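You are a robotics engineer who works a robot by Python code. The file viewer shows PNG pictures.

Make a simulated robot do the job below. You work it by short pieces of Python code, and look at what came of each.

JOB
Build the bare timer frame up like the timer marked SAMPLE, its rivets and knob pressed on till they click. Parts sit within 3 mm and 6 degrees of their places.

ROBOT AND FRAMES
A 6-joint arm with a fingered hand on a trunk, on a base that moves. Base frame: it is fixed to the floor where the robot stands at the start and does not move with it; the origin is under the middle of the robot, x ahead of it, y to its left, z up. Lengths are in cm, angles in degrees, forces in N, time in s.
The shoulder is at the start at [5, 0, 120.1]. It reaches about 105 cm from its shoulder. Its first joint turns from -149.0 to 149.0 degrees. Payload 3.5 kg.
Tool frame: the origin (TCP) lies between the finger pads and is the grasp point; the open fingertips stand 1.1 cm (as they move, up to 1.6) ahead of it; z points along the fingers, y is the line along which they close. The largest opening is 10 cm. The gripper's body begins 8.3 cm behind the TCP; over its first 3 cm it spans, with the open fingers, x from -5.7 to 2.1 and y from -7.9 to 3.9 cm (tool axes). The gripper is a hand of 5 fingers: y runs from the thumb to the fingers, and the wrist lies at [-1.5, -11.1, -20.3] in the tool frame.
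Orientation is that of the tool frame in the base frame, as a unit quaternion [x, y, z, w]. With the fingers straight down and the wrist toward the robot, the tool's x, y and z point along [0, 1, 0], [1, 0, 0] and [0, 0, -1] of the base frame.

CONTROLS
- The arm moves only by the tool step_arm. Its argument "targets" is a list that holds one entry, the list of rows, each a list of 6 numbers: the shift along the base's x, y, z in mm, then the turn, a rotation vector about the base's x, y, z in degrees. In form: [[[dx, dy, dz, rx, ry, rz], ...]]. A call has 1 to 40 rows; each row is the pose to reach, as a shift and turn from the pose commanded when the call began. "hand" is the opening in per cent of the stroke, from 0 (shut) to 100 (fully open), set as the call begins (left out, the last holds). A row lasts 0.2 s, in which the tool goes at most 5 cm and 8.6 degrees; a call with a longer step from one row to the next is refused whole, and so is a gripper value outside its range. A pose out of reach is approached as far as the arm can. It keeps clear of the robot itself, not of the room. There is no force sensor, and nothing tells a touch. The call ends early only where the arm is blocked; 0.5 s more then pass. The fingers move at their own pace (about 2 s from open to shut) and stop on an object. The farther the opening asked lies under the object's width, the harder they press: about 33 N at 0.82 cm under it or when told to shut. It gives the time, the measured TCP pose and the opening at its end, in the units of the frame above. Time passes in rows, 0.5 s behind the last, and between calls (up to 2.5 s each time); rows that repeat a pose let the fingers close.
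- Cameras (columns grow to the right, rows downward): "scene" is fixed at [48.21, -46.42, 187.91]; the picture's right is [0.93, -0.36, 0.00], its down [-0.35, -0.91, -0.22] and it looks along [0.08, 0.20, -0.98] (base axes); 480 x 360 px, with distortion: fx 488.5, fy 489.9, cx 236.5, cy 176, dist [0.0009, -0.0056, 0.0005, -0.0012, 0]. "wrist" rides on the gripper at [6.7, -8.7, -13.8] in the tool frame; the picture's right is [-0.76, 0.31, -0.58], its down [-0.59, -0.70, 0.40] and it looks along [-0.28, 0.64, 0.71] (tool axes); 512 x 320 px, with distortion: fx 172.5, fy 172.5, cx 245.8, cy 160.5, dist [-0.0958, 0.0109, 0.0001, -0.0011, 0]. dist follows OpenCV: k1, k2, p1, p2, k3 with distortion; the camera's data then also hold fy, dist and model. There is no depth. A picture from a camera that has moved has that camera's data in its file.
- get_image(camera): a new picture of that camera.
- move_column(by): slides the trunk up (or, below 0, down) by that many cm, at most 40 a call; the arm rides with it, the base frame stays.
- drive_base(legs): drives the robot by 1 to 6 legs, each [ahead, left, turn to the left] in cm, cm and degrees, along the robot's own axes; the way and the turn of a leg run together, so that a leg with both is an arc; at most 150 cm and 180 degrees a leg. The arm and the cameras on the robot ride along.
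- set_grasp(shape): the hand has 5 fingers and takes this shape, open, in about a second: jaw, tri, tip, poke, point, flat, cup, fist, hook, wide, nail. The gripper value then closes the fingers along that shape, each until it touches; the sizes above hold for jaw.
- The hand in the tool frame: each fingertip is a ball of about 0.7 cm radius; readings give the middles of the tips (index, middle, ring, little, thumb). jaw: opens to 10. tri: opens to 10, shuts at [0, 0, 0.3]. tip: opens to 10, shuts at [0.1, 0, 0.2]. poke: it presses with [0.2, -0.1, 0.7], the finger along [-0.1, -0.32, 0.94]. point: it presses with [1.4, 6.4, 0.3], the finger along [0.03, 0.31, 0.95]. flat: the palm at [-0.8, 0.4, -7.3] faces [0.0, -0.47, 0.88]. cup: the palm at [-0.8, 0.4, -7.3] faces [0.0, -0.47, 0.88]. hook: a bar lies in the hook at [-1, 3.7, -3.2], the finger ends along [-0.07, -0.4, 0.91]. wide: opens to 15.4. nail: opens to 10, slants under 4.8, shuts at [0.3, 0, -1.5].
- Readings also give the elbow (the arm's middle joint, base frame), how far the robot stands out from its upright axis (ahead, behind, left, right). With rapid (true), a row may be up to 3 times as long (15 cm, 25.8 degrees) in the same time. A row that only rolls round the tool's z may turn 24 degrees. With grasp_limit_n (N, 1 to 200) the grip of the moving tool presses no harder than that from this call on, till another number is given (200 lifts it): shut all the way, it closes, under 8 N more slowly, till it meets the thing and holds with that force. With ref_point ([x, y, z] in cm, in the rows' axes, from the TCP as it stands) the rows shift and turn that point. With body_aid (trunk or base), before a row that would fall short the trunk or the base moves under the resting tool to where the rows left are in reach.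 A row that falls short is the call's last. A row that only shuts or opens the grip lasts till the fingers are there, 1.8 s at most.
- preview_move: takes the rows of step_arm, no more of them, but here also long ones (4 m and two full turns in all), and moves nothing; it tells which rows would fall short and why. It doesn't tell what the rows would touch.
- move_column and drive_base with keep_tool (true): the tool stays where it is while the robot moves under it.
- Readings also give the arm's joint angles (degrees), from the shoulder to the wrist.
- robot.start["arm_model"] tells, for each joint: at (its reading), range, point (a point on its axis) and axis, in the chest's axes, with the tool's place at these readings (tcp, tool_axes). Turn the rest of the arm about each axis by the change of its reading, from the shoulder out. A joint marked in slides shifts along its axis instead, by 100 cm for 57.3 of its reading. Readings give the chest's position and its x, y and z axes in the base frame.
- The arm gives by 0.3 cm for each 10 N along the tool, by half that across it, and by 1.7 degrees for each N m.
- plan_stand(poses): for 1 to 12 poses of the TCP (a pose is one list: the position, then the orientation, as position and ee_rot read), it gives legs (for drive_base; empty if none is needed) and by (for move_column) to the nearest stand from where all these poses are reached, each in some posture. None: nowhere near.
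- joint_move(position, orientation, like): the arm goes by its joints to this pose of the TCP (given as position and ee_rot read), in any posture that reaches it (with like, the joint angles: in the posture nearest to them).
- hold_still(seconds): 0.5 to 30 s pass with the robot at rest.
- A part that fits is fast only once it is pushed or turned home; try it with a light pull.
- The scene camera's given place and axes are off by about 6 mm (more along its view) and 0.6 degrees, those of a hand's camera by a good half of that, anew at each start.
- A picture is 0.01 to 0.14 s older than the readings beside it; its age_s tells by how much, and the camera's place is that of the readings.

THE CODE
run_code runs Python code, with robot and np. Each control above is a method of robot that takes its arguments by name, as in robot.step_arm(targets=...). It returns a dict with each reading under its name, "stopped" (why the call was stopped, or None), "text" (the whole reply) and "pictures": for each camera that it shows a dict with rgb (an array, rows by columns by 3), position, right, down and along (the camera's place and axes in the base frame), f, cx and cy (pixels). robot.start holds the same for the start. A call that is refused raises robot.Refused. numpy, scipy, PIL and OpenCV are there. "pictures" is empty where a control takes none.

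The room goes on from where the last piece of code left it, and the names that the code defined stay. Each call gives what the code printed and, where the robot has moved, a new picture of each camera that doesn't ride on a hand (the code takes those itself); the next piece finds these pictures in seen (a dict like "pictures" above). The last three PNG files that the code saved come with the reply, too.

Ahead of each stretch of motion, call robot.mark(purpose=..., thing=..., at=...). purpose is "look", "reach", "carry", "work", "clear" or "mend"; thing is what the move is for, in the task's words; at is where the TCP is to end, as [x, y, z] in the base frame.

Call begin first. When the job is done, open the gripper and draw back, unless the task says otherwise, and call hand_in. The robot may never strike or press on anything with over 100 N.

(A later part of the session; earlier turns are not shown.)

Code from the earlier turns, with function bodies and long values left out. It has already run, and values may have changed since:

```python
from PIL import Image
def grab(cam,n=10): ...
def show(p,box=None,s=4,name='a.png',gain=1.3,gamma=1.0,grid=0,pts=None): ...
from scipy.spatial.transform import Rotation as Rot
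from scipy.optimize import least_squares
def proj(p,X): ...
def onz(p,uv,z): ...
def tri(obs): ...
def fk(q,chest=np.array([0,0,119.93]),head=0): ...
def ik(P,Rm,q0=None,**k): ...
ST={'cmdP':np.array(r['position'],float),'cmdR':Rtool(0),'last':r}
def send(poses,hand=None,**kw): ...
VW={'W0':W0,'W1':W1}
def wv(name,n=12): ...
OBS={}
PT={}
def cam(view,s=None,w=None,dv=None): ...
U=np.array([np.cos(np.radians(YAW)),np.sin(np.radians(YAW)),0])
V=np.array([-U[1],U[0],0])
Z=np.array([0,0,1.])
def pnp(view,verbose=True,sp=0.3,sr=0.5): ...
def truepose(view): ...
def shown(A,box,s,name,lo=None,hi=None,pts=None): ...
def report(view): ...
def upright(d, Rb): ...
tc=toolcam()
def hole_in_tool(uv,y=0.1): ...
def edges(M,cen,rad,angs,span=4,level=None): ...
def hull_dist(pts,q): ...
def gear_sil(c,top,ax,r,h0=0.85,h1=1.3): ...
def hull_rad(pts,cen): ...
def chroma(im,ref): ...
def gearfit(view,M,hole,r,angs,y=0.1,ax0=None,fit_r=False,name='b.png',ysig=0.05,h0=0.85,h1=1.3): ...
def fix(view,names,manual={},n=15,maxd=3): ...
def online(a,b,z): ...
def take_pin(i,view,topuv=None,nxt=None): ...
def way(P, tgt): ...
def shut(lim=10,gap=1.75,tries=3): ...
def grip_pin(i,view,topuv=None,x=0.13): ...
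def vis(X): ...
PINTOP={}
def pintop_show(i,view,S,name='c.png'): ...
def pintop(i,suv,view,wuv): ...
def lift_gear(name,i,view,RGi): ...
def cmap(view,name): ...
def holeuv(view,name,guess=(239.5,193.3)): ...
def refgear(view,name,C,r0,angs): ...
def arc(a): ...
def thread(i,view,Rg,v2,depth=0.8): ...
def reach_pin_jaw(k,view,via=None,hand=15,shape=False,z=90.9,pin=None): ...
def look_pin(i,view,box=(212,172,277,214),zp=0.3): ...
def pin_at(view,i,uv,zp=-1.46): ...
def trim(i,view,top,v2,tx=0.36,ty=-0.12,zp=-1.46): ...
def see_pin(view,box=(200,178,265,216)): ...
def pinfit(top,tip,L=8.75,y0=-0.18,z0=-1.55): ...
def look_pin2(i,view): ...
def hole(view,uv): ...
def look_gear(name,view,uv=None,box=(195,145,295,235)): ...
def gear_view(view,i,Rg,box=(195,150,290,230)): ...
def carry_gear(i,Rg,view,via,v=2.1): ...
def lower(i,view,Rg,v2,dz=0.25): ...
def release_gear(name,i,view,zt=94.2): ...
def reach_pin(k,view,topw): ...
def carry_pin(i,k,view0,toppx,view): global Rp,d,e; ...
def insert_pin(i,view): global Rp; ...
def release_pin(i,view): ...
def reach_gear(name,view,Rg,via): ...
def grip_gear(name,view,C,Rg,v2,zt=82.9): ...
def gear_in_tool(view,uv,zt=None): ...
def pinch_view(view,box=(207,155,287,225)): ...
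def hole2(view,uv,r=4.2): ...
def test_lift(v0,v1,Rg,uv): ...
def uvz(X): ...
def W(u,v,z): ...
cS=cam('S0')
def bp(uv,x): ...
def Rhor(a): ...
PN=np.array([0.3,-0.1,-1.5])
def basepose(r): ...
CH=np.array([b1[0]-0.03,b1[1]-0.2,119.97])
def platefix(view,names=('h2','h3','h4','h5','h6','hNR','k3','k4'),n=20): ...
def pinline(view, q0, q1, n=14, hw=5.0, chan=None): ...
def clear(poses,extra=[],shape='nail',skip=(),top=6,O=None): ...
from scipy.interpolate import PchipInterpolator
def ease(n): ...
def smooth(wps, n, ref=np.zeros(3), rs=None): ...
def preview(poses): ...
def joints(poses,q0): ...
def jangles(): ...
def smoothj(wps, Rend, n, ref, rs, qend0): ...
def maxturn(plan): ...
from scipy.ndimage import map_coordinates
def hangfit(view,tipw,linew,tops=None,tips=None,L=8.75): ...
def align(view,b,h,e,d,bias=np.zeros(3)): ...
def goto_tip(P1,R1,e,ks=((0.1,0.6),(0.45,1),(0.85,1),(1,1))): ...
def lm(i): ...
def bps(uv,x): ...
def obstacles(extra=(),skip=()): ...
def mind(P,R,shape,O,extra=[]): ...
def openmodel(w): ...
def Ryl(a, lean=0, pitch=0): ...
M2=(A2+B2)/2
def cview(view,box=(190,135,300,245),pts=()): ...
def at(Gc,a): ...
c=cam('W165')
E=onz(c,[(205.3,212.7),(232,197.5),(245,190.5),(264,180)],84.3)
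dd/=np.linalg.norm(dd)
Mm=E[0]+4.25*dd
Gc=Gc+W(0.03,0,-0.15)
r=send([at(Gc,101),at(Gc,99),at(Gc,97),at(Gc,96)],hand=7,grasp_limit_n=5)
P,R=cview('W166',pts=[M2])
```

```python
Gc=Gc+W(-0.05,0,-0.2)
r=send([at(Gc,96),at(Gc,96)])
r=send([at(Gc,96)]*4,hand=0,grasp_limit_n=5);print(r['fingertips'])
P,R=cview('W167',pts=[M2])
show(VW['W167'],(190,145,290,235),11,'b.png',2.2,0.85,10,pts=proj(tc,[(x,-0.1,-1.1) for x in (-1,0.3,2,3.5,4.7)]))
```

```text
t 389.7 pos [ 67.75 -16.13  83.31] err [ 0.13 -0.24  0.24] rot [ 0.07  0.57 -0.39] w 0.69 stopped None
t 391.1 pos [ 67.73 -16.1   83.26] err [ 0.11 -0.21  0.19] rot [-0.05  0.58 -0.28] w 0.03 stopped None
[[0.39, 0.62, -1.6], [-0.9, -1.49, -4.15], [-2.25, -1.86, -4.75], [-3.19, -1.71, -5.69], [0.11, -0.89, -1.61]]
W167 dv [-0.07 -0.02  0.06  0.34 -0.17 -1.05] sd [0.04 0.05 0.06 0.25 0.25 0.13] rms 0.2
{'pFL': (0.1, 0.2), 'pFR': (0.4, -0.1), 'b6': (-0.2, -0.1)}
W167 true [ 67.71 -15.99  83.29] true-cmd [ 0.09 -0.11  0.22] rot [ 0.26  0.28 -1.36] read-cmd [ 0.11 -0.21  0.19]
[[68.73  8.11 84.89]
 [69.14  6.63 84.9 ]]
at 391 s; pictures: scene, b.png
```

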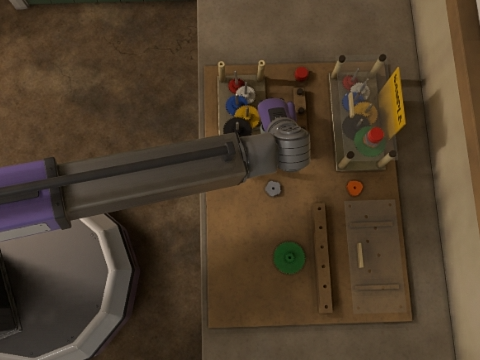

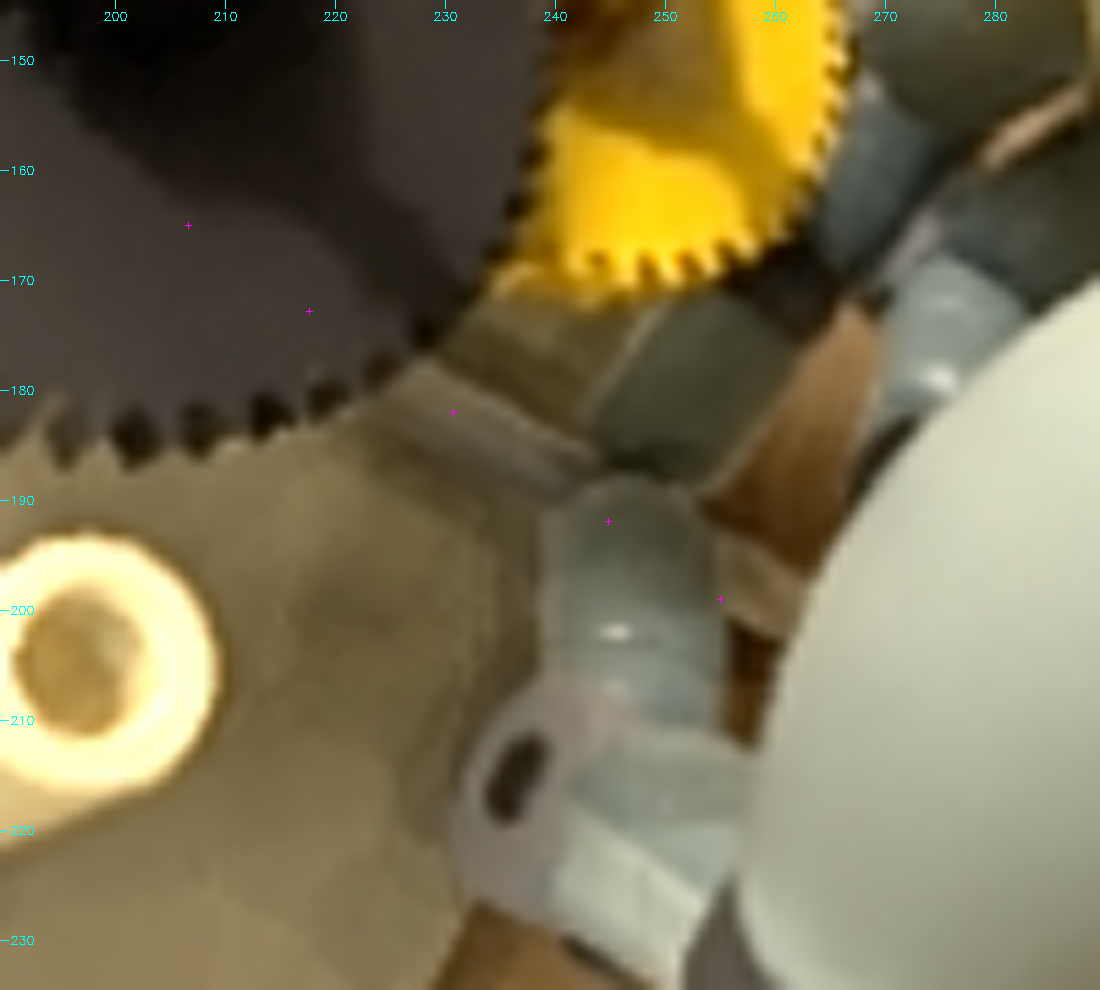

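```python
robot.mark(purpose='carry',thing='axle pin 6',at=[float(x) for x in PT['b6']+4*Z])
P1=ST['cmdP'].copy();R1=ST['cmdR']
r=send([(P1+W(*q),R1) for q in ((0,0,0.5),(0.15,0,1.15),(0.8,0,1.55),(1.7,0,1.7),(2.3,0,1.8))]);print(r['fingertips'])
P,R=cview('W168',pts=[M2])
show(VW['W168'],(180,140,290,235),10,'b.png',2.0,0.85,10,pts=proj(tc,[(x,-0.1,-1.1) for x in (-1,0.3,2,3.5,4.7)]))
```

```text
t 392.5 pos [ 69.99 -16.96  84.94] err [ 0.2  -0.31  0.07] rot [ 0.08  0.68 -0.28] w 0.03 stopped None
[[0.46, 0.59, -1.62], [-0.77, -1.49, -4.56], [-2.25, -1.91, -5.28], [-3.12, -1.72, -6.09], [0.28, -0.74, -1.5]]
W168 dv [-0.    0.02  0.07  0.11  0.07 -0.07] sd [0.03 0.04 0.05 0.21 0.23 0.11] rms 0.22
{'pFL': (-0.1, -0.1), 'pFR': (0.2, 0.1), 'b6': (-0.1, -0.0), 'pNR': (0.5, -0.3)}
W168 true [ 69.88 -16.68  84.9 ] true-cmd [ 0.09 -0.02  0.03] rot [ 0.15  0.53 -0.26] read-cmd [ 0.2  -0.31  0.07]
[[70.94  8.15 86.53]
 [71.25  6.84 86.4 ]]
at 392 s; pictures: scene, b.png
```

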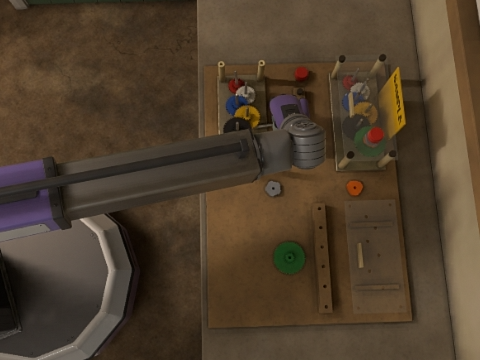

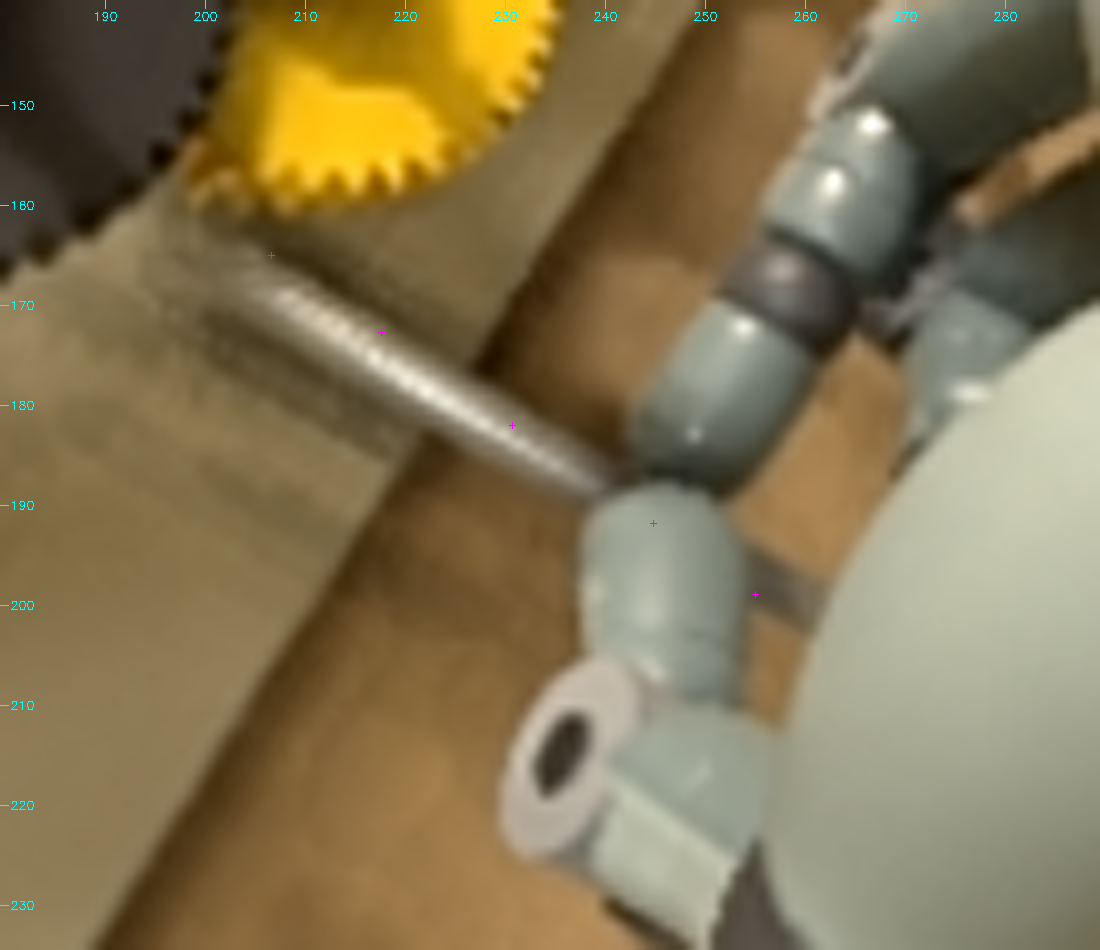

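```python
S=grab('scene',40);VW['S168']=S;im=VW['W168']['rgb']
box=(190,155,225,185)
Image.fromarray(np.hstack([shown(im[...,2]/(im.sum(2)+10),box,20,'b.png'),show(VW['W168'],box,20,'b.png',2.0,1,5)])).save('b.png')
show(S,(245,112,280,140),24,'c.png',1.8,0.9,5)
```

```text
at 392 s; pictures: b.png, c.png
```

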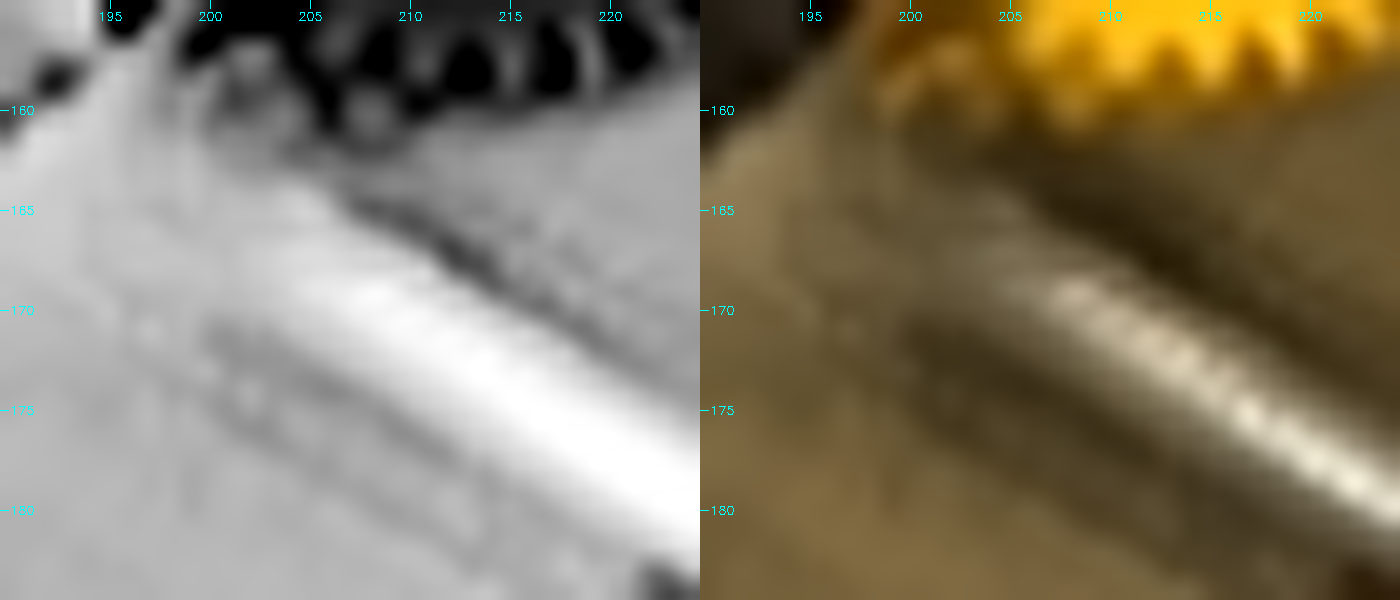

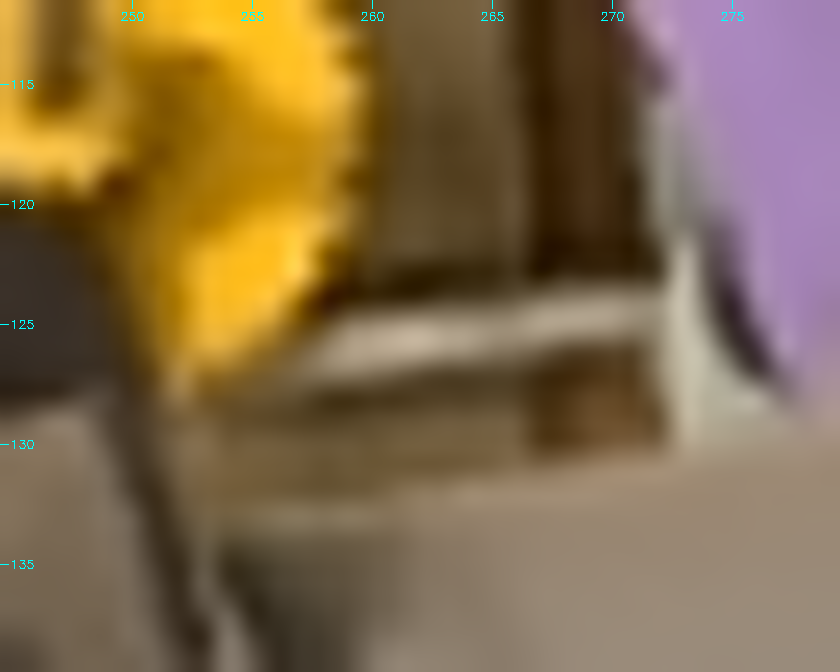

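```python
X,res=tri([(cS,(254.5,126.5)),(cam('W168'),(200.6,165.3))]);print(uvz(X),res,R.T@(X-P))
X2,res=tri([(cS,(262,125.6)),(cam('W168'),(217,175.3))]);print(uvz(X2),res,R.T@(X2-P))
G=np.array([0.35,-0.1,-1.05]);e=R.T@(X-P);d=(e-G)/np.linalg.norm(e-G);print(np.linalg.norm(e-G),np.degrees(np.arctan2(d[1:],d[0])))
print(jangles())
for a in (25,30):
    Rp=upright(d,Rhor(a));print(a,[ik(PT['b6']+h*Z-Rp@e,Rp,q0=[0,70,0,3,-70,45,-20],chest=CH)[0].round(0) for h in (-1,4)],ik(PT['b6']-Rp@e,Rp,q0=[0,70,0,3,110,-45,-200],chest=CH)[0].round(0))
```

```text
[[66.48  7.32 84.93]] [array([-0.2,  0. ]), array([0.3, 0.3])] [4.96 0.22 0.02]
[[68.16  7.32 85.4 ]] [array([0., 0.]), array([-0. , -0.1])] [ 3.3   0.05 -0.47]
4.746567427014381 [ 3.91 13.1 ]
[  6.6  79.    0.   16.6  37.7 -77.4 -90.8]
25 [array([ 14.,  69.,   0.,   5., -91.,  55., -12.]), array([ 14.,  74.,   0.,   4., -94.,  55.,  -7.])] [  14.   70.    0.    5.   88.  -55. -191.]
30 [array([ 16.,  69.,   0.,   6., -93.,  61., -12.]), array([ 16.,  74.,   0.,   5., -96.,  61.,  -7.])] [  16.   70.    0.    6.   86.  -61. -191.]
at 392 s; pictures: none, as the robot has not moved
```

```python
th=np.radians(15);d=np.array([1,np.tan(np.radians(4)),np.tan(th)]);d/=np.linalg.norm(d);e=G+4.75*d
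Rp=upright(d,Rhor(28));b=PT['b6'];G0=ST['cmdP']+ST['cmdR']@G
Gt=b+(0.9+4.75)*Z-np.array([0.1,-0.15,0])
PINS=[(G+k*d,0.25) for k in np.arange(-4.0,4.6,0.7)]
plan=smoothj([G0+W(1.5,0,1.2),G0+W(1.9,-0.2,6),W(72,5,98),W(67.8,3,99),Gt+W(0.3,0.1,2.2),Gt],Rp,40,G,[0,0.06,0.42,0.8,1,1],[14,72,0,4,-94,57,-7])
clear(plan,PINS,shape='n5',top=9);preview(plan);print(joints(plan[::2],jangles()))
print([int(np.degrees(np.arcsin(np.clip(-(R_@d)[2],-1,1)))) for P_,R_ in plan])
print([int(np.degrees(np.arcsin(np.clip(-(R_@[0,1,0])[2],-1,1)))) for P_,R_ in plan])
```

```text
[  6.8   79.98   0.    17.33  37.71 -77.98 -90.78] [ 14.75  73.6    0.     4.78 -96.94  58.65  -4.73]
max step 0.95 max turn 6.9
[('yellow', (-0.49, 0, (4.6, 0.2, 0.1))), ('base', (0.53, 0, (4.6, 0.2, 0.1))), ('b6', (1.0, 39, (4.6, 0.2, 0.1))), ('yellowP', (1.26, 0, (4.6, 0.2, 0.1))), ('tray', (1.28, 0, (4.6, 0.2, 0.1))), ('black', (1.47, 0, (4.6, 0.2, 0.1))), ('pin5', (1.5, 39, (0.6, 3.3, -3.5))), ('b4', (1.71, 0, (4.6, 0.2, 0.1))), ('r3', (1.72, 2, (-3.5, -0.4, -2.1)))]
would fall short: row 25, 26, 27, 28, 29, 30, 31, 32, 33, 34, 35, 36, 37, 38, 39, 40 (row 25: the arm can't take that pose from this posture; short by 0.8 cm and 6.0 degrees; another posture of the arm reaches the last pose; with body_aid the robot looks for a place from which the rows are in reach)
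fingertips at the last pose, as now bent (base frame): [[61.2, -19.3, 94.3], [59.0, -21.6, 96.5], [58.7, -21.9, 98.2], [58.1, -21.8, 99.1], [61.5, -20.6, 94.6]]
[[  7.  79.  17.  38. -77. -91.]
 [  7.  79.  17.  38. -77. -91.]
 [  7.  80.  17.  38. -78. -91.]
 [  7.  81.  17.  37. -77. -90.]
 [  6.  82.  16.  35. -75. -89.]
 [  5.  83.  15.  32. -72. -87.]
 [  4.  84.  14.  28. -68. -84.]
 [  3.  86.  13.  20. -60. -79.]
 [  0.  86.  10.   9. -49. -72.]
 [ -2.  84.   8.  -4. -36. -64.]
 [ -3.  81.   6. -17. -23. -56.]
 [ -3.  78.   5. -30.  -9. -47.]
 [ -0.  74.   4. -46.   7. -37.]
 [  4.  72.   3. -61.  22. -28.]
 [  8.  72.   3. -74.  35. -20.]
 [ 12.  73.   4. -86.  47. -12.]
 [ 14.  74.   5. -95.  57.  -6.]
 [ 15.  73.   5. -97.  59.  -5.]
 [ 15.  72.   5. -96.  59.  -6.]
 [ 15.  71.   5. -96.  58.  -7.]]
[14, 14, 14, 14, 14, 15, 16, 17, 18, 20, 22, 24, 26, 30, 34, 40, 46, 53, 59, 66, 72, 77, 82, 86, 86, 83, 82, 81, 81, 82, 84, 86, 88, 89, 89, 89, 89, 89, 89, 89]
[0, 0, 0, 0, 0, 0, 0, 1, 2, 3, 4, 5, 7, 9, 10, 12, 12, 12, 10, 9, 7, 5, 3, 1, 0, 0, 0, 0, 0, 1, 2, 3, 3, 3, 3, 3, 3, 3, 3, 3]
at 392 s; pictures: scene
```

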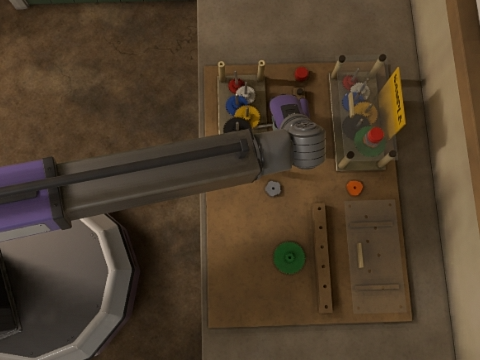

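```python
def smoothk(wps,Rend,n,ref,rs,qend0,qmid):
    Ps=np.array([ST['cmdP']+ST['cmdR']@ref]+list(wps));s=np.r_[0,np.cumsum(np.linalg.norm(np.diff(Ps,axis=0),axis=1)**0.8)];s/=s[-1]
    f=PchipInterpolator(s,Ps);fr=PchipInterpolator(s,np.r_[0,rs])
    ie=[i for i,x in enumerate(rs) if x>=1][0]+1;starts=[i for i,x in enumerate(rs) if x<=0];i0=starts[-1]+1 if starts else 0
    qa,_=ik(Ps[i0]-ST['cmdR']@ref,ST['cmdR'],q0=jangles(),chest=CH);qb,_=ik(Ps[ie]-Rend@ref,Rend,q0=qend0,chest=CH)
    sg=np.sign(qb[5]-qa[5]);Q=np.array([qa[4:],[qmid[0],-sg*12,qmid[1]],[qmid[0],sg*12,qmid[1]],qb[4:]])
    t=np.r_[0,np.cumsum(np.linalg.norm(np.diff(Q,axis=0)*[0.6,1,0.6],axis=1))];fq=PchipInterpolator(t/t[-1],Q)
    out=[];q=qa.copy()
    for x in ease(n):
        x=min(x,1);k=float(np.clip(fr(x),0,1));X=f(x)
        if k<=1e-9: R=ST['cmdR']
        elif k>=1-1e-9: R=Rend
        else:
            q[4:]=fq(k)
            def g_(a):
                qq=q.copy();qq[[0,1,3]]=a;p,R=fk(qq,chest=CH);return p+R@ref-X
            q[[0,1,3]]=least_squares(g_,q[[0,1,3]]).x;R=Rot.from_matrix(fk(q,chest=CH)[1]).as_matrix()
        out.append((X-R@ref,R))
    print('max turn',maxturn(out).round(1));return out
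for qm in ((-40,-42),(-30,-50),(-55,-30)):
    plan=smoothk([G0+W(1.5,0,1.2),G0+W(1.9,-0.2,6),W(72,5,98),W(67.8,3,99),Gt+W(0.3,0.1,2.2),Gt],Rp,38,G,[0,0.08,0.44,0.8,1,1],[14,72,0,4,-94,57,-7],qm)
    clear(plan[3:],PINS,shape='n5',top=5);preview(plan)
    print([int(np.degrees(np.arcsin(np.clip(-(R_@d)[2],-1,1)))) for P_,R_ in plan])
    print(np.round(np.sum([np.degrees(Rot.from_matrix(b_[1]@a_[1].T).magnitude()) for a_,b_ in zip(plan,plan[1:])])))
```

```text
max turn 8.0
[('yellow', (0.57, 0, (4.6, 0.2, 0.1))), ('b6', (1.0, 34, (4.6, 0.2, 0.1))), ('base', (1.3, 0, (4.6, 0.2, 0.1))), ('pin5', (1.5, 34, (0.6, 3.3, -3.5))), ('black', (1.51, 34, (4.6, 0.2, 0.1)))]
every row is in reach
fingertips at the last pose, as now bent (base frame): [[61.2, -19.3, 94.3], [59.0, -21.6, 96.5], [58.7, -21.9, 98.2], [58.1, -21.8, 99.1], [61.5, -20.6, 94.6]]
[14, 14, 14, 14, 15, 15, 16, 17, 19, 21, 24, 27, 31, 37, 44, 51, 58, 65, 71, 76, 81, 86, 86, 81, 77, 75, 73, 74, 76, 80, 85, 89, 89, 89, 89, 89, 89, 89]
155.0
max turn 7.9
[('yellow', (0.57, 0, (4.6, 0.2, 0.1))), ('b6', (1.0, 34, (4.6, 0.2, 0.1))), ('base', (1.3, 0, (4.6, 0.2, 0.1))), ('pin5', (1.5, 34, (0.6, 3.3, -3.5))), ('black', (1.51, 34, (4.6, 0.2, 0.1)))]
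every row is in reach
fingertips at the last pose, as now bent (base frame): [[61.2, -19.3, 94.3], [59.0, -21.6, 96.5], [58.7, -21.9, 98.2], [58.1, -21.8, 99.1], [61.5, -20.6, 94.6]]
[14, 14, 14, 14, 15, 15, 16, 18, 20, 22, 25, 28, 32, 38, 44, 52, 59, 66, 72, 77, 82, 86, 82, 78, 74, 71, 70, 71, 74, 79, 85, 89, 89, 89, 89, 89, 89, 89]
153.0
max turn 8.7
[('yellow', (0.57, 0, (4.6, 0.2, 0.1))), ('b6', (1.0, 34, (4.6, 0.2, 0.1))), ('base', (1.3, 0, (4.6, 0.2, 0.1))), ('pin5', (1.5, 34, (0.6, 3.3, -3.5))), ('black', (1.51, 34, (4.6, 0.2, 0.1)))]
every row is in reach
fingertips at the last pose, as now bent (base frame): [[61.2, -19.3, 94.3], [59.0, -21.6, 96.5], [58.7, -21.9, 98.2], [58.1, -21.8, 99.1], [61.5, -20.6, 94.6]]
[14, 14, 14, 14, 15, 15, 16, 17, 19, 21, 23, 26, 30, 36, 43, 50, 58, 65, 71, 75, 79, 83, 87, 87, 83, 80, 78, 78, 79, 83, 86, 89, 89, 89, 89, 89, 89, 89]
158.0
at 392 s; pictures: scene
```

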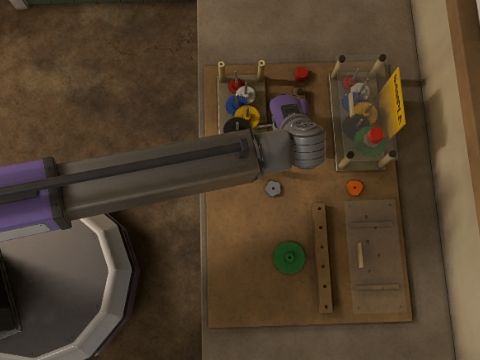

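```python
plan=smoothk([G0+W(1.6,0,1.2),G0+W(1.9,-0.2,6),W(72,5,98),W(67.8,3,99),Gt+W(0.3,0.1,2.2),Gt],Rp,40,G,[0,0.08,0.44,0.8,1,1],[14,72,0,4,-94,57,-7],(-45,-38))
preview(plan);assert maxturn(plan)<8.5
r=send(plan);print(r['fingertips'],jangles())
p=wv('W169',20);c=cam('W169');P,R=truepose('W169')
show(p,(0,0,512,320),2,'a.png',1.3,0.9,20,pts=np.r_[proj(c,[PT[n] for n in('b5','b6','pNL','pNR','pFL','pFR')]),proj(tc,[e])])
show(p,(170,130,275,220),11,'b.png',1.5,0.9,5,pts=np.r_[proj(c,[b,PINTOP[4],PT['t4']]),proj(tc,[e,G])])
S=grab('scene',50);VW['S169']=S;show(S,(228,115,268,160),22,'c.png',1.8,0.85,5,pts=proj(cS,[b,P+R@e,P+R@G,P+R@(e-8.6*d)]+[P+R@t for t in p['tips'][[0,4]]]))
```

```text
max turn 7.8
every row is in reach
fingertips at the last pose, as now bent (base frame): [[61.2, -19.3, 94.3], [59.0, -21.6, 96.5], [58.7, -21.9, 98.2], [58.1, -21.8, 99.1], [61.5, -20.6, 94.6]]
t 400.8 pos [ 62.85 -19.54  94.6 ] err [ 0.05 -0.12  0.17] rot [0.38 0.27 0.2 ] w 0.03 stopped None
[[0.46, 0.59, -1.62], [-0.77, -1.49, -4.56], [-2.25, -1.91, -5.28], [-3.12, -1.72, -6.09], [0.3, -0.77, -1.62]] [ 15.   71.5   0.    4.9 -95.9  59.   -6.8]
at 401 s; pictures: scene, a.png, b.png, c.png
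```

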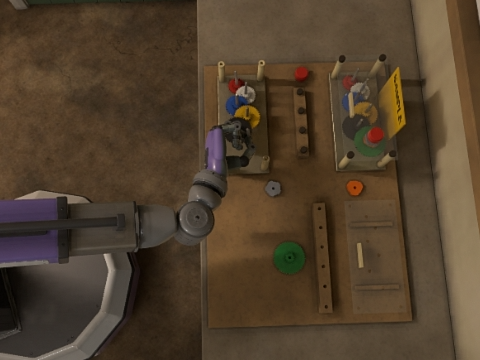

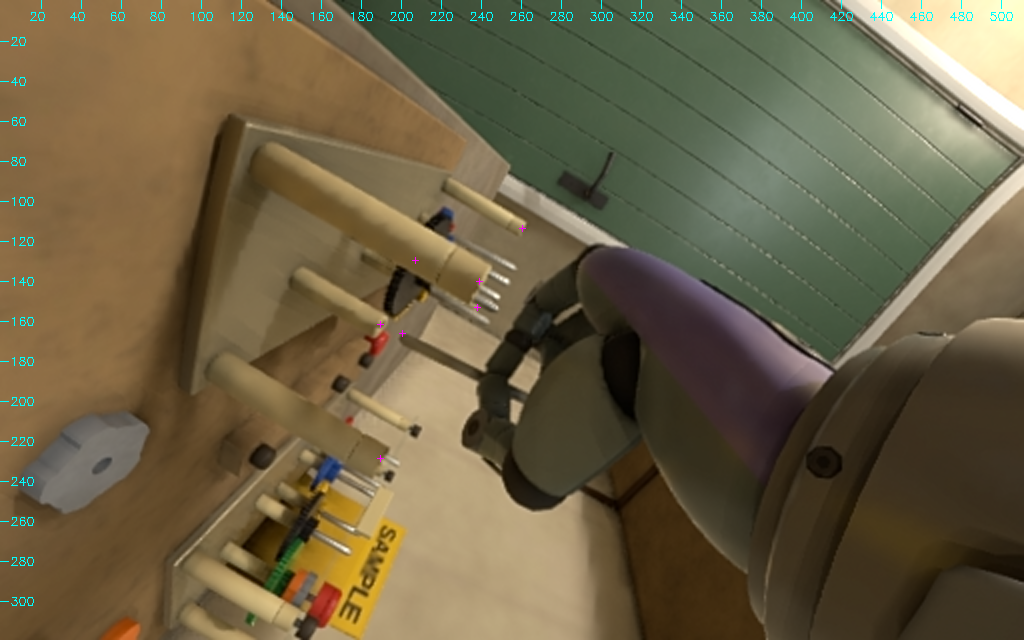

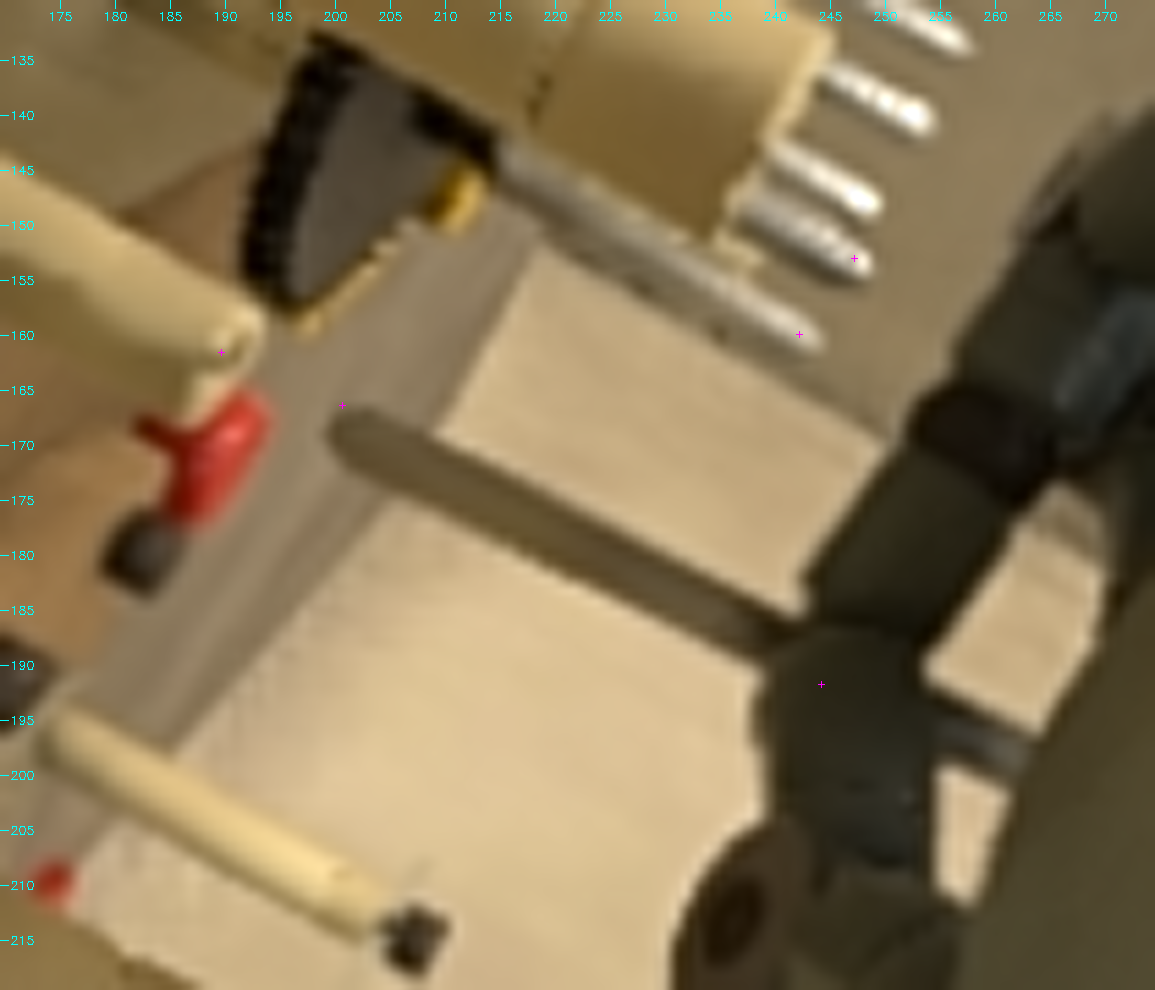

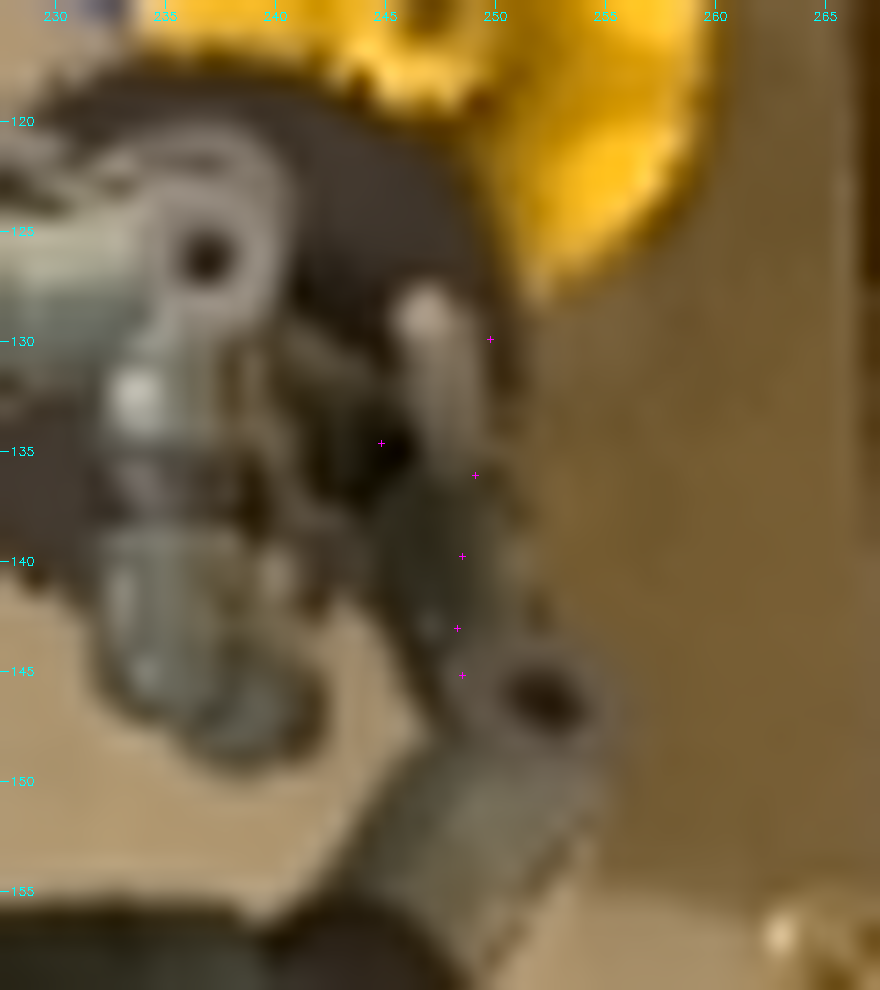

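```python
PT['t5']=PINTOP[4]
names=('pNL','pNR','pFL','b6','sFL')
qs={n:proj(c,PT[n])[0] for n in names};print(qs)
tiles=[show(p,(int(q[0])-15,int(q[1])-15,int(q[0])+15,int(q[1])+15),15,'b.png',1.6,0.9,5,pts=[q]) for q in qs.values()]
Image.fromarray(np.vstack([np.hstack(tiles[:3]),np.hstack(tiles[3:]+[tiles[0]*0])])).save('b.png')
im=S['rgb']
for v in range(126,138): print(v,np.round(im[v,243:254,1]).astype(int))
```

```text
{'pNL': array([239.16, 140.12]), 'pNR': array([189.93, 228.98]), 'pFL': array([260.9 , 113.76]), 'b6': array([189.6 , 161.51]), 'sFL': array([207.19, 214.77])}
126 [17 20 21 21 22 23 22 27 50 70 80]
127 [13 16 17 19 24 22 21 23 43 70 60]
128 [11 12 15 43 65 36 22 19 36 58 47]
129 [ 9 10 21 64 78 58 37 21 28 41 46]
130 [15 10 13 43 61 55 41 20 26 41 45]
131 [30 23 12 31 51 52 46 19 25 41 44]
132 [25 24 20 33 49 48 46 21 22 38 42]
133 [20 15 14 27 44 44 45 29 31 38 39]
134 [15  9  8 13 36 40 43 30 31 41 39]
135 [14  8  3  4 27 35 37 38 38 40 41]
136 [12  7  5 12 23 30 28 25 36 41 44]
137 [10  5 13 17 17 21 24 26 32 41 45]
at 401 s; pictures: b.png
```

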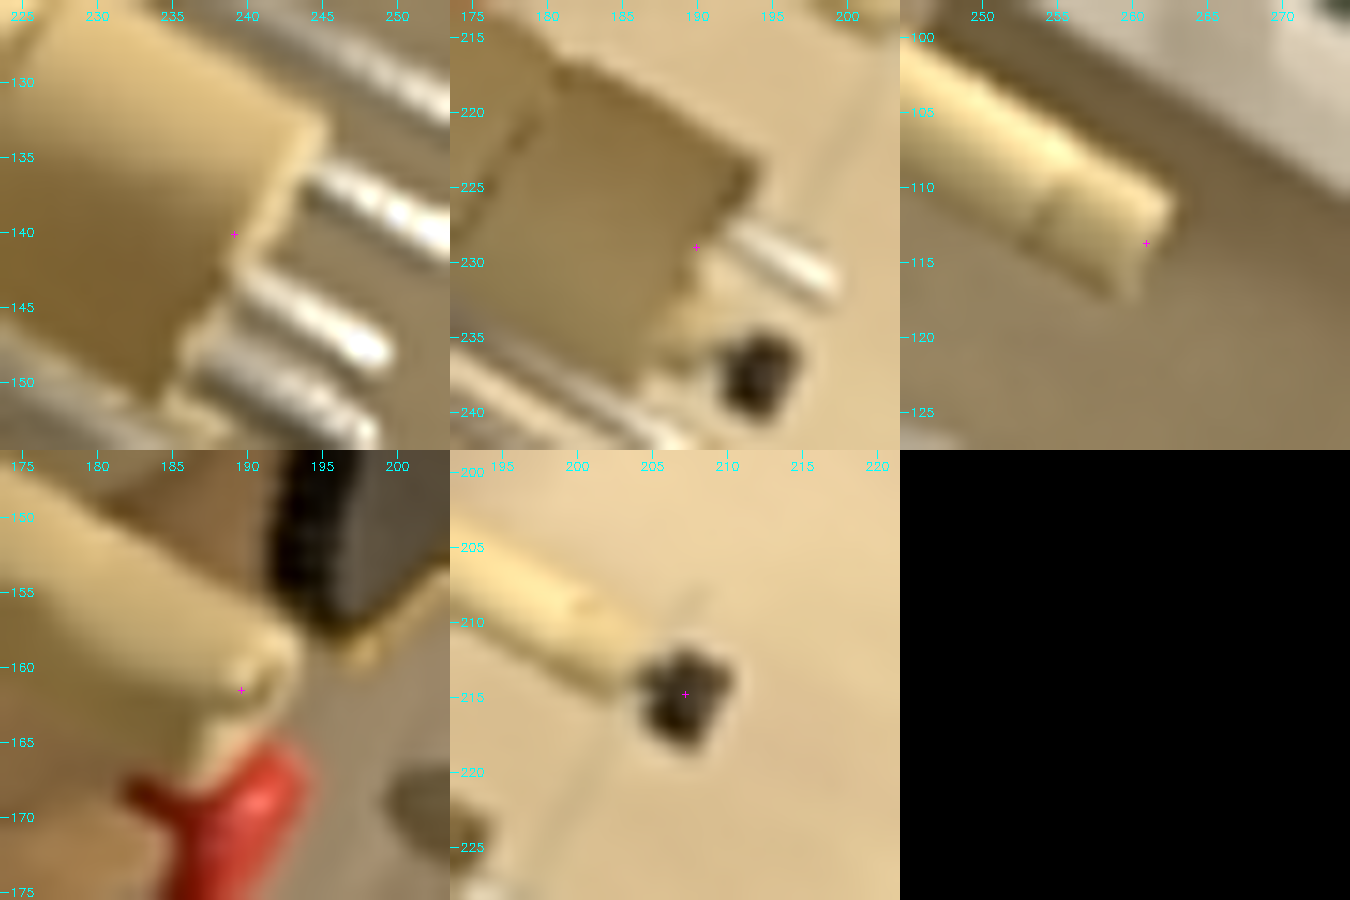

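```python
for n,q,s in (('pNL',(239.7,142.3),0.4),('pNR',(190,230.8),0.4),('pFL',(261,114.1),0.4),('b6',(189.8,162.5),0.4),('sFL',(207.3,215.1),0.5)): OBS[('W169',n)]=(np.array(q),s)
pnp('W169',sp=0.15,sr=0.2);P,R=report('W169');c=cam('W169')
def hangfit2(view,tipw,linew,tops,lines,G0=(0.05,-1.15),L=8.75):
    P,R=truepose(view)
    def mk(a):
        d=np.array([1,a[2],a[3]]);d/=np.linalg.norm(d);G=np.array([0.35,a[0],a[1]]);return G,d,G+a[4]*d
    def dist(q,ws,s):
        t=(q[1]-q[0])/np.linalg.norm(q[1]-q[0]);return [((np.array(w)-q[0])@[-t[1],t[0]])/s for w in ws]
    def f(a):
        G,d,e=mk(a);sh=a[5]*U+a[6]*V;r=[(a[0]-G0[0])/0.12,(a[1]-G0[1])/0.12,a[5]/0.08,a[6]/0.08]
        r+=list((proj(tc,[e])[0]-tipw)/0.3)
        r+=dist(proj(tc,[G-2*d,G+2*d]),linew,0.3)
        r+=list((proj(cS,[P+sh+R@(e-(L-0.15)*d)])[0]-tops)/np.array([0.25,0.4]))
        r+=dist(proj(cS,[P+sh+R@(e-L*d),P+sh+R@e]),lines,0.25)
        return np.array(r)
    s=least_squares(f,[G0[0],G0[1],0,0.3,4.5,0,0]);G,d,e=mk(s.x);print('G',G,'tilt y,z',np.degrees(np.arctan(s.x[2:4])),'len',s.x[4].round(2),'sh',s.x[5:],'res',s.fun.round(1))
    return G,d,e
G,d,e=hangfit2('W169',(199.2,168.2),[(215,175.8),(235,185.6),(258,197.1)],(247.3,128.9),[(247.8,131),(248.0,133),(248.2,134)])
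print('tip-bush',uvz(P+R@e-b),'dir',uvz(R@d)*57.3)
show(p,(180,145,270,215),12,'a.png',1.5,0.9,5,pts=np.r_[proj(tc,[G+k*d for k in (-2,-1.5,1,2,3,4)]+[e]),proj(c,[b+k*Z for k in(-3,-2,-1,0,1)])])
show(S,(232,120,262,155),24,'c.png',2.2,0.8,5,pts=proj(cS,[P+R@e,P+R@G,P+R@(e-8.6*d),b]+[P+R@t for t in p['tips'][[0,4]]]))
```

```text
W169 dv [-0.03  0.1  -0.08  0.04 -0.07 -0.08] sd [0.05 0.04 0.02 0.14 0.13 0.12] rms 0.13
{'pNL': (-0.0, -0.2), 'pNR': (0.1, -0.1), 'pFL': (0.1, 0.1), 'b6': (-0.1, 0.3), 'sFL': (-0.1, 0.0)}
W169 true [ 62.87 -19.33  94.55] true-cmd [0.07 0.09 0.12] rot [0.21 0.26 0.2 ] read-cmd [ 0.05 -0.12  0.17]
G [ 0.35  0.03 -1.08] tilt y,z [ 1.26 18.4 ] len 4.82 sh [0.   0.03] res [-0.1  0.6  0.   0.3  0.2 -0.3  0.5  0.3 -0.6  0.6  0.2 -0.3 -0.  -0.3]
tip-bush [[0.13 0.26 0.97]] dir [[  4.01  -0.57 -57.3 ]]
at 401 s; pictures: a.png, c.png
```

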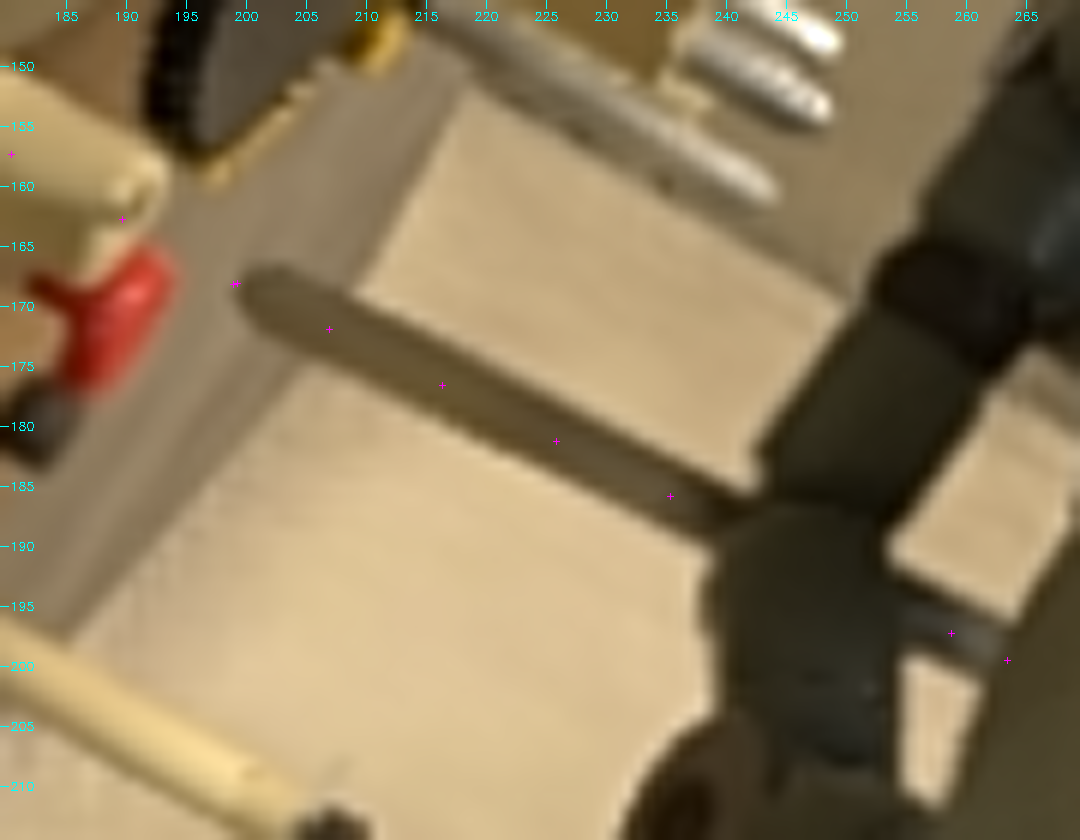

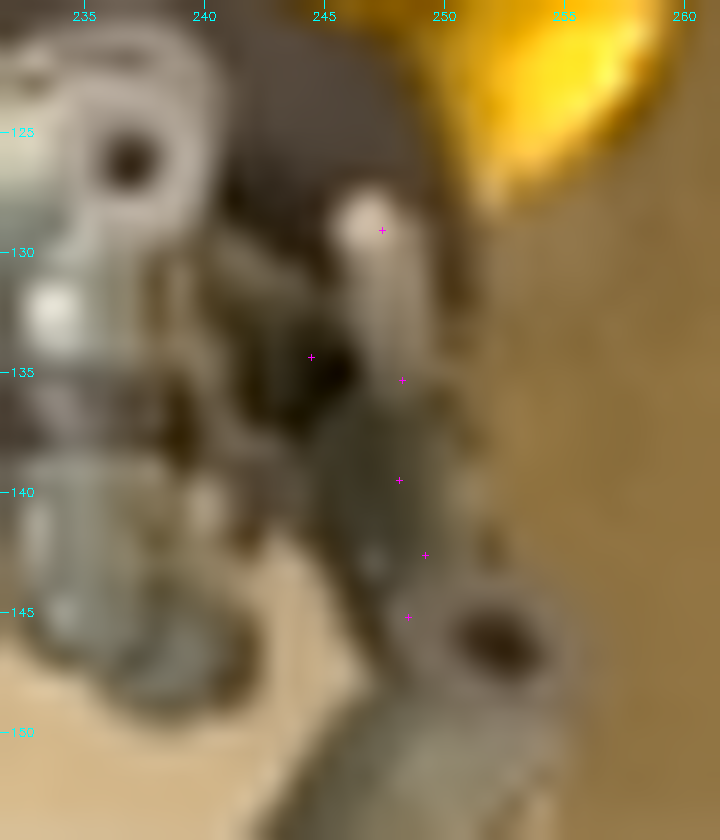

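```python
P1,R1=align('W169',b,0.3,e,d)
O=obstacles(skip=('b6',));print(['%.2f %s'%mind(P1+np.array([0.07,0.09,0.1])-h*Z,R1,w,O) for h,w in((0,'n5'),(1.3,'n5'),(1.8,'n5'),(1.8,'n15'),(2.3,'n10'))])
r=send(goto_tip(P1,R1,e,ks=((0.3,0.15),(0.75,0.5),(1,0.85),(1,1))));print(r['fingertips'])
p=wv('W170',20);c=cam('W170');S=grab('scene',50);VW['S170']=S;P,R=truepose('W170')
show(p,(175,140,270,215),12,'a.png',1.5,0.9,5,pts=np.r_[proj(c,[b]),proj(tc,[e,G,G-2*d])])
show(S,(232,120,262,155),24,'c.png',2.2,0.8,5,pts=proj(cS,[b,b+8.9*Z,b+6*Z]))
im=S['rgb'];print(proj(cS,[b,b+8.9*Z,b+6*Z]))
for v in range(127,139): print(v,np.round(im[v,243:254,1]).astype(int))
```

```text
['1.34 pin5', '1.05 pin5', '0.91 pNL', '0.69 pNR', '0.45 pNL']
t 401.9 pos [ 62.95 -19.96  93.75] err [ 0.06 -0.18  0.04] rot [0.02 0.63 0.17] w 0.03 stopped None
[[0.61, 0.65, -1.72], [-0.77, -1.49, -4.56], [-2.25, -1.91, -5.28], [-3.12, -1.72, -6.09], [0.3, -0.77, -1.62]]
[[248.52 145.21]
 [249.79 131.87]
 [249.35 136.48]]
127 [55 20 20 22 22 23 22 23 42 74 60]
128 [64 21 19 21 21 21 22 20 37 63 46]
129 [65 26 14 18 18 18 35 30 30 43 46]
130 [63 20 11 14 14 25 77 58 42 44 46]
131 [43 10 11 12 10 24 66 53 44 44 45]
132 [15  5  9 11  9 23 49 44 39 40 42]
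133 [33 14  9  8 10 30 46 41 41 43 39]
134 [33 43 25 12  8 30 43 38 39 41 39]
135 [32 35 30 23 16 27 34 31 36 40 40]
136 [42 22 19 18 17 24 26 25 35 40 42]
137 [39 16 15  9  7 18 22 24 36 41 43]
138 [38 14 10  5  5 15 16 20 32 42 42]
at 402 s; pictures: scene, a.png, c.png
```

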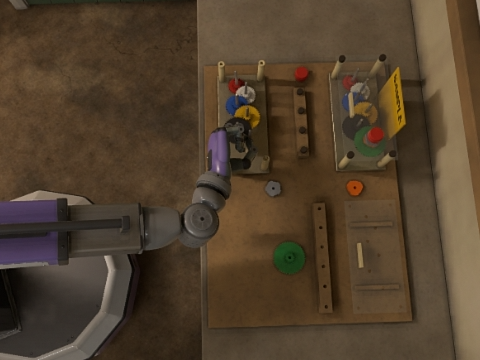

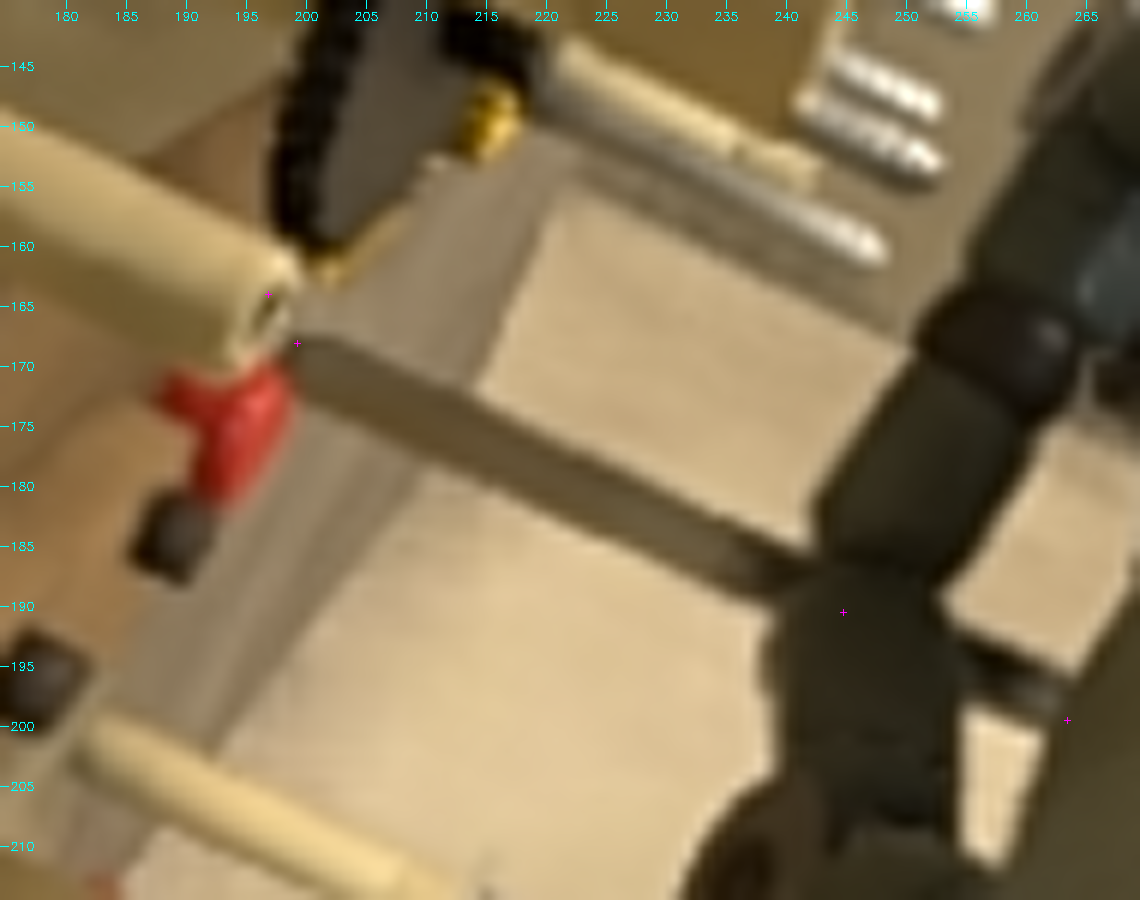

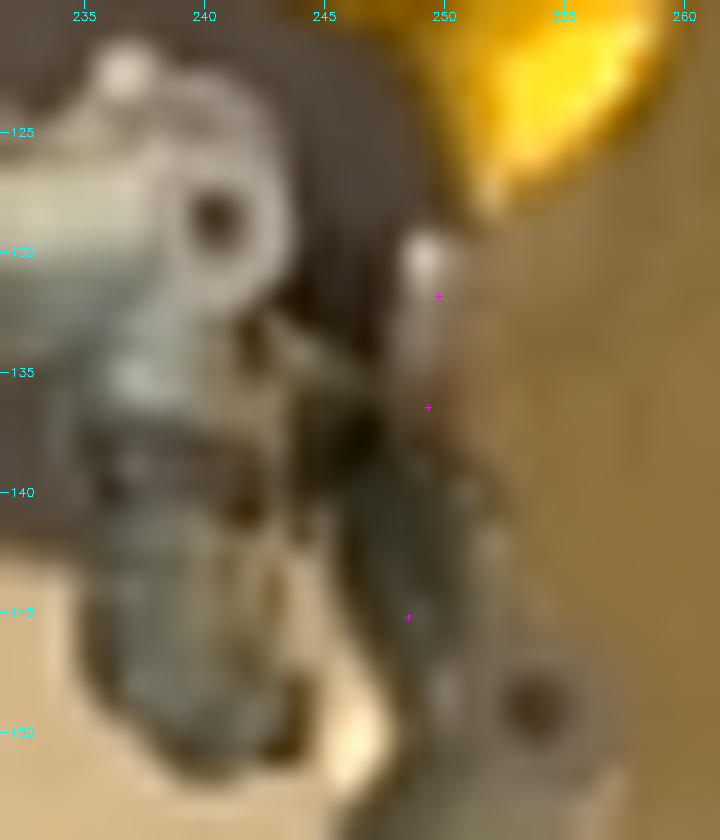

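```python
qs={n:proj(c,PT[n])[0] for n in names};print(qs)
tiles=[show(p,(int(q[0])-15,int(q[1])-15,int(q[0])+15,int(q[1])+15),15,'b.png',1.6,0.9,5,pts=[q]) for q in qs.values()]
Image.fromarray(np.vstack([np.hstack(tiles[:3]),np.hstack(tiles[3:]+[tiles[0]*0])])).save('b.png')
def darkline(view,q0,q1,n=5,hw=6):
    L=VW[view]['rgb'].sum(2);q0=np.array(q0,float);q1=np.array(q1,float);t=(q1-q0)/np.linalg.norm(q1-q0);nn=np.array([-t[1],t[0]]);out=[];s=np.arange(-hw,hw+.01,.1)
    for k in np.linspace(0,1,n):
        q=q0+(q1-q0)*k;v=np.mean([map_coordinates(L,[(q[1]+a*t[1]+s*nn[1]),(q[0]+a*t[0]+s*nn[0])],order=3) for a in(-1,0,1)],0);g_=np.gradient(v)
        out.append(q+nn*0.5*(s[g_.argmin()]+s[g_.argmax()]))
    return np.array(out)
for v in('W169','W170'): print(darkline(v,(204,171),(236,186)).round(2).tolist(),darkline(v,(257,196.3),(259,197.3),2).round(2).tolist())
```

```text
{'pNL': array([245.49, 138.66]), 'pNR': array([202.04, 229.91]), 'pFL': array([262.38, 113.07]), 'b6': array([196.89, 164.05]), 'sFL': array([215.68, 217.06])}
[[204.28, 170.41], [212.28, 174.16], [220.15, 178.18], [228.08, 182.07], [236.02, 185.95]] [[256.98, 196.34], [259.0, 197.3]]
[[203.79, 171.45], [211.81, 175.16], [219.77, 179.0], [227.87, 182.52], [235.89, 186.23]] [[257.2, 195.9], [259.22, 196.85]]
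at 402 s; pictures: b.png
```

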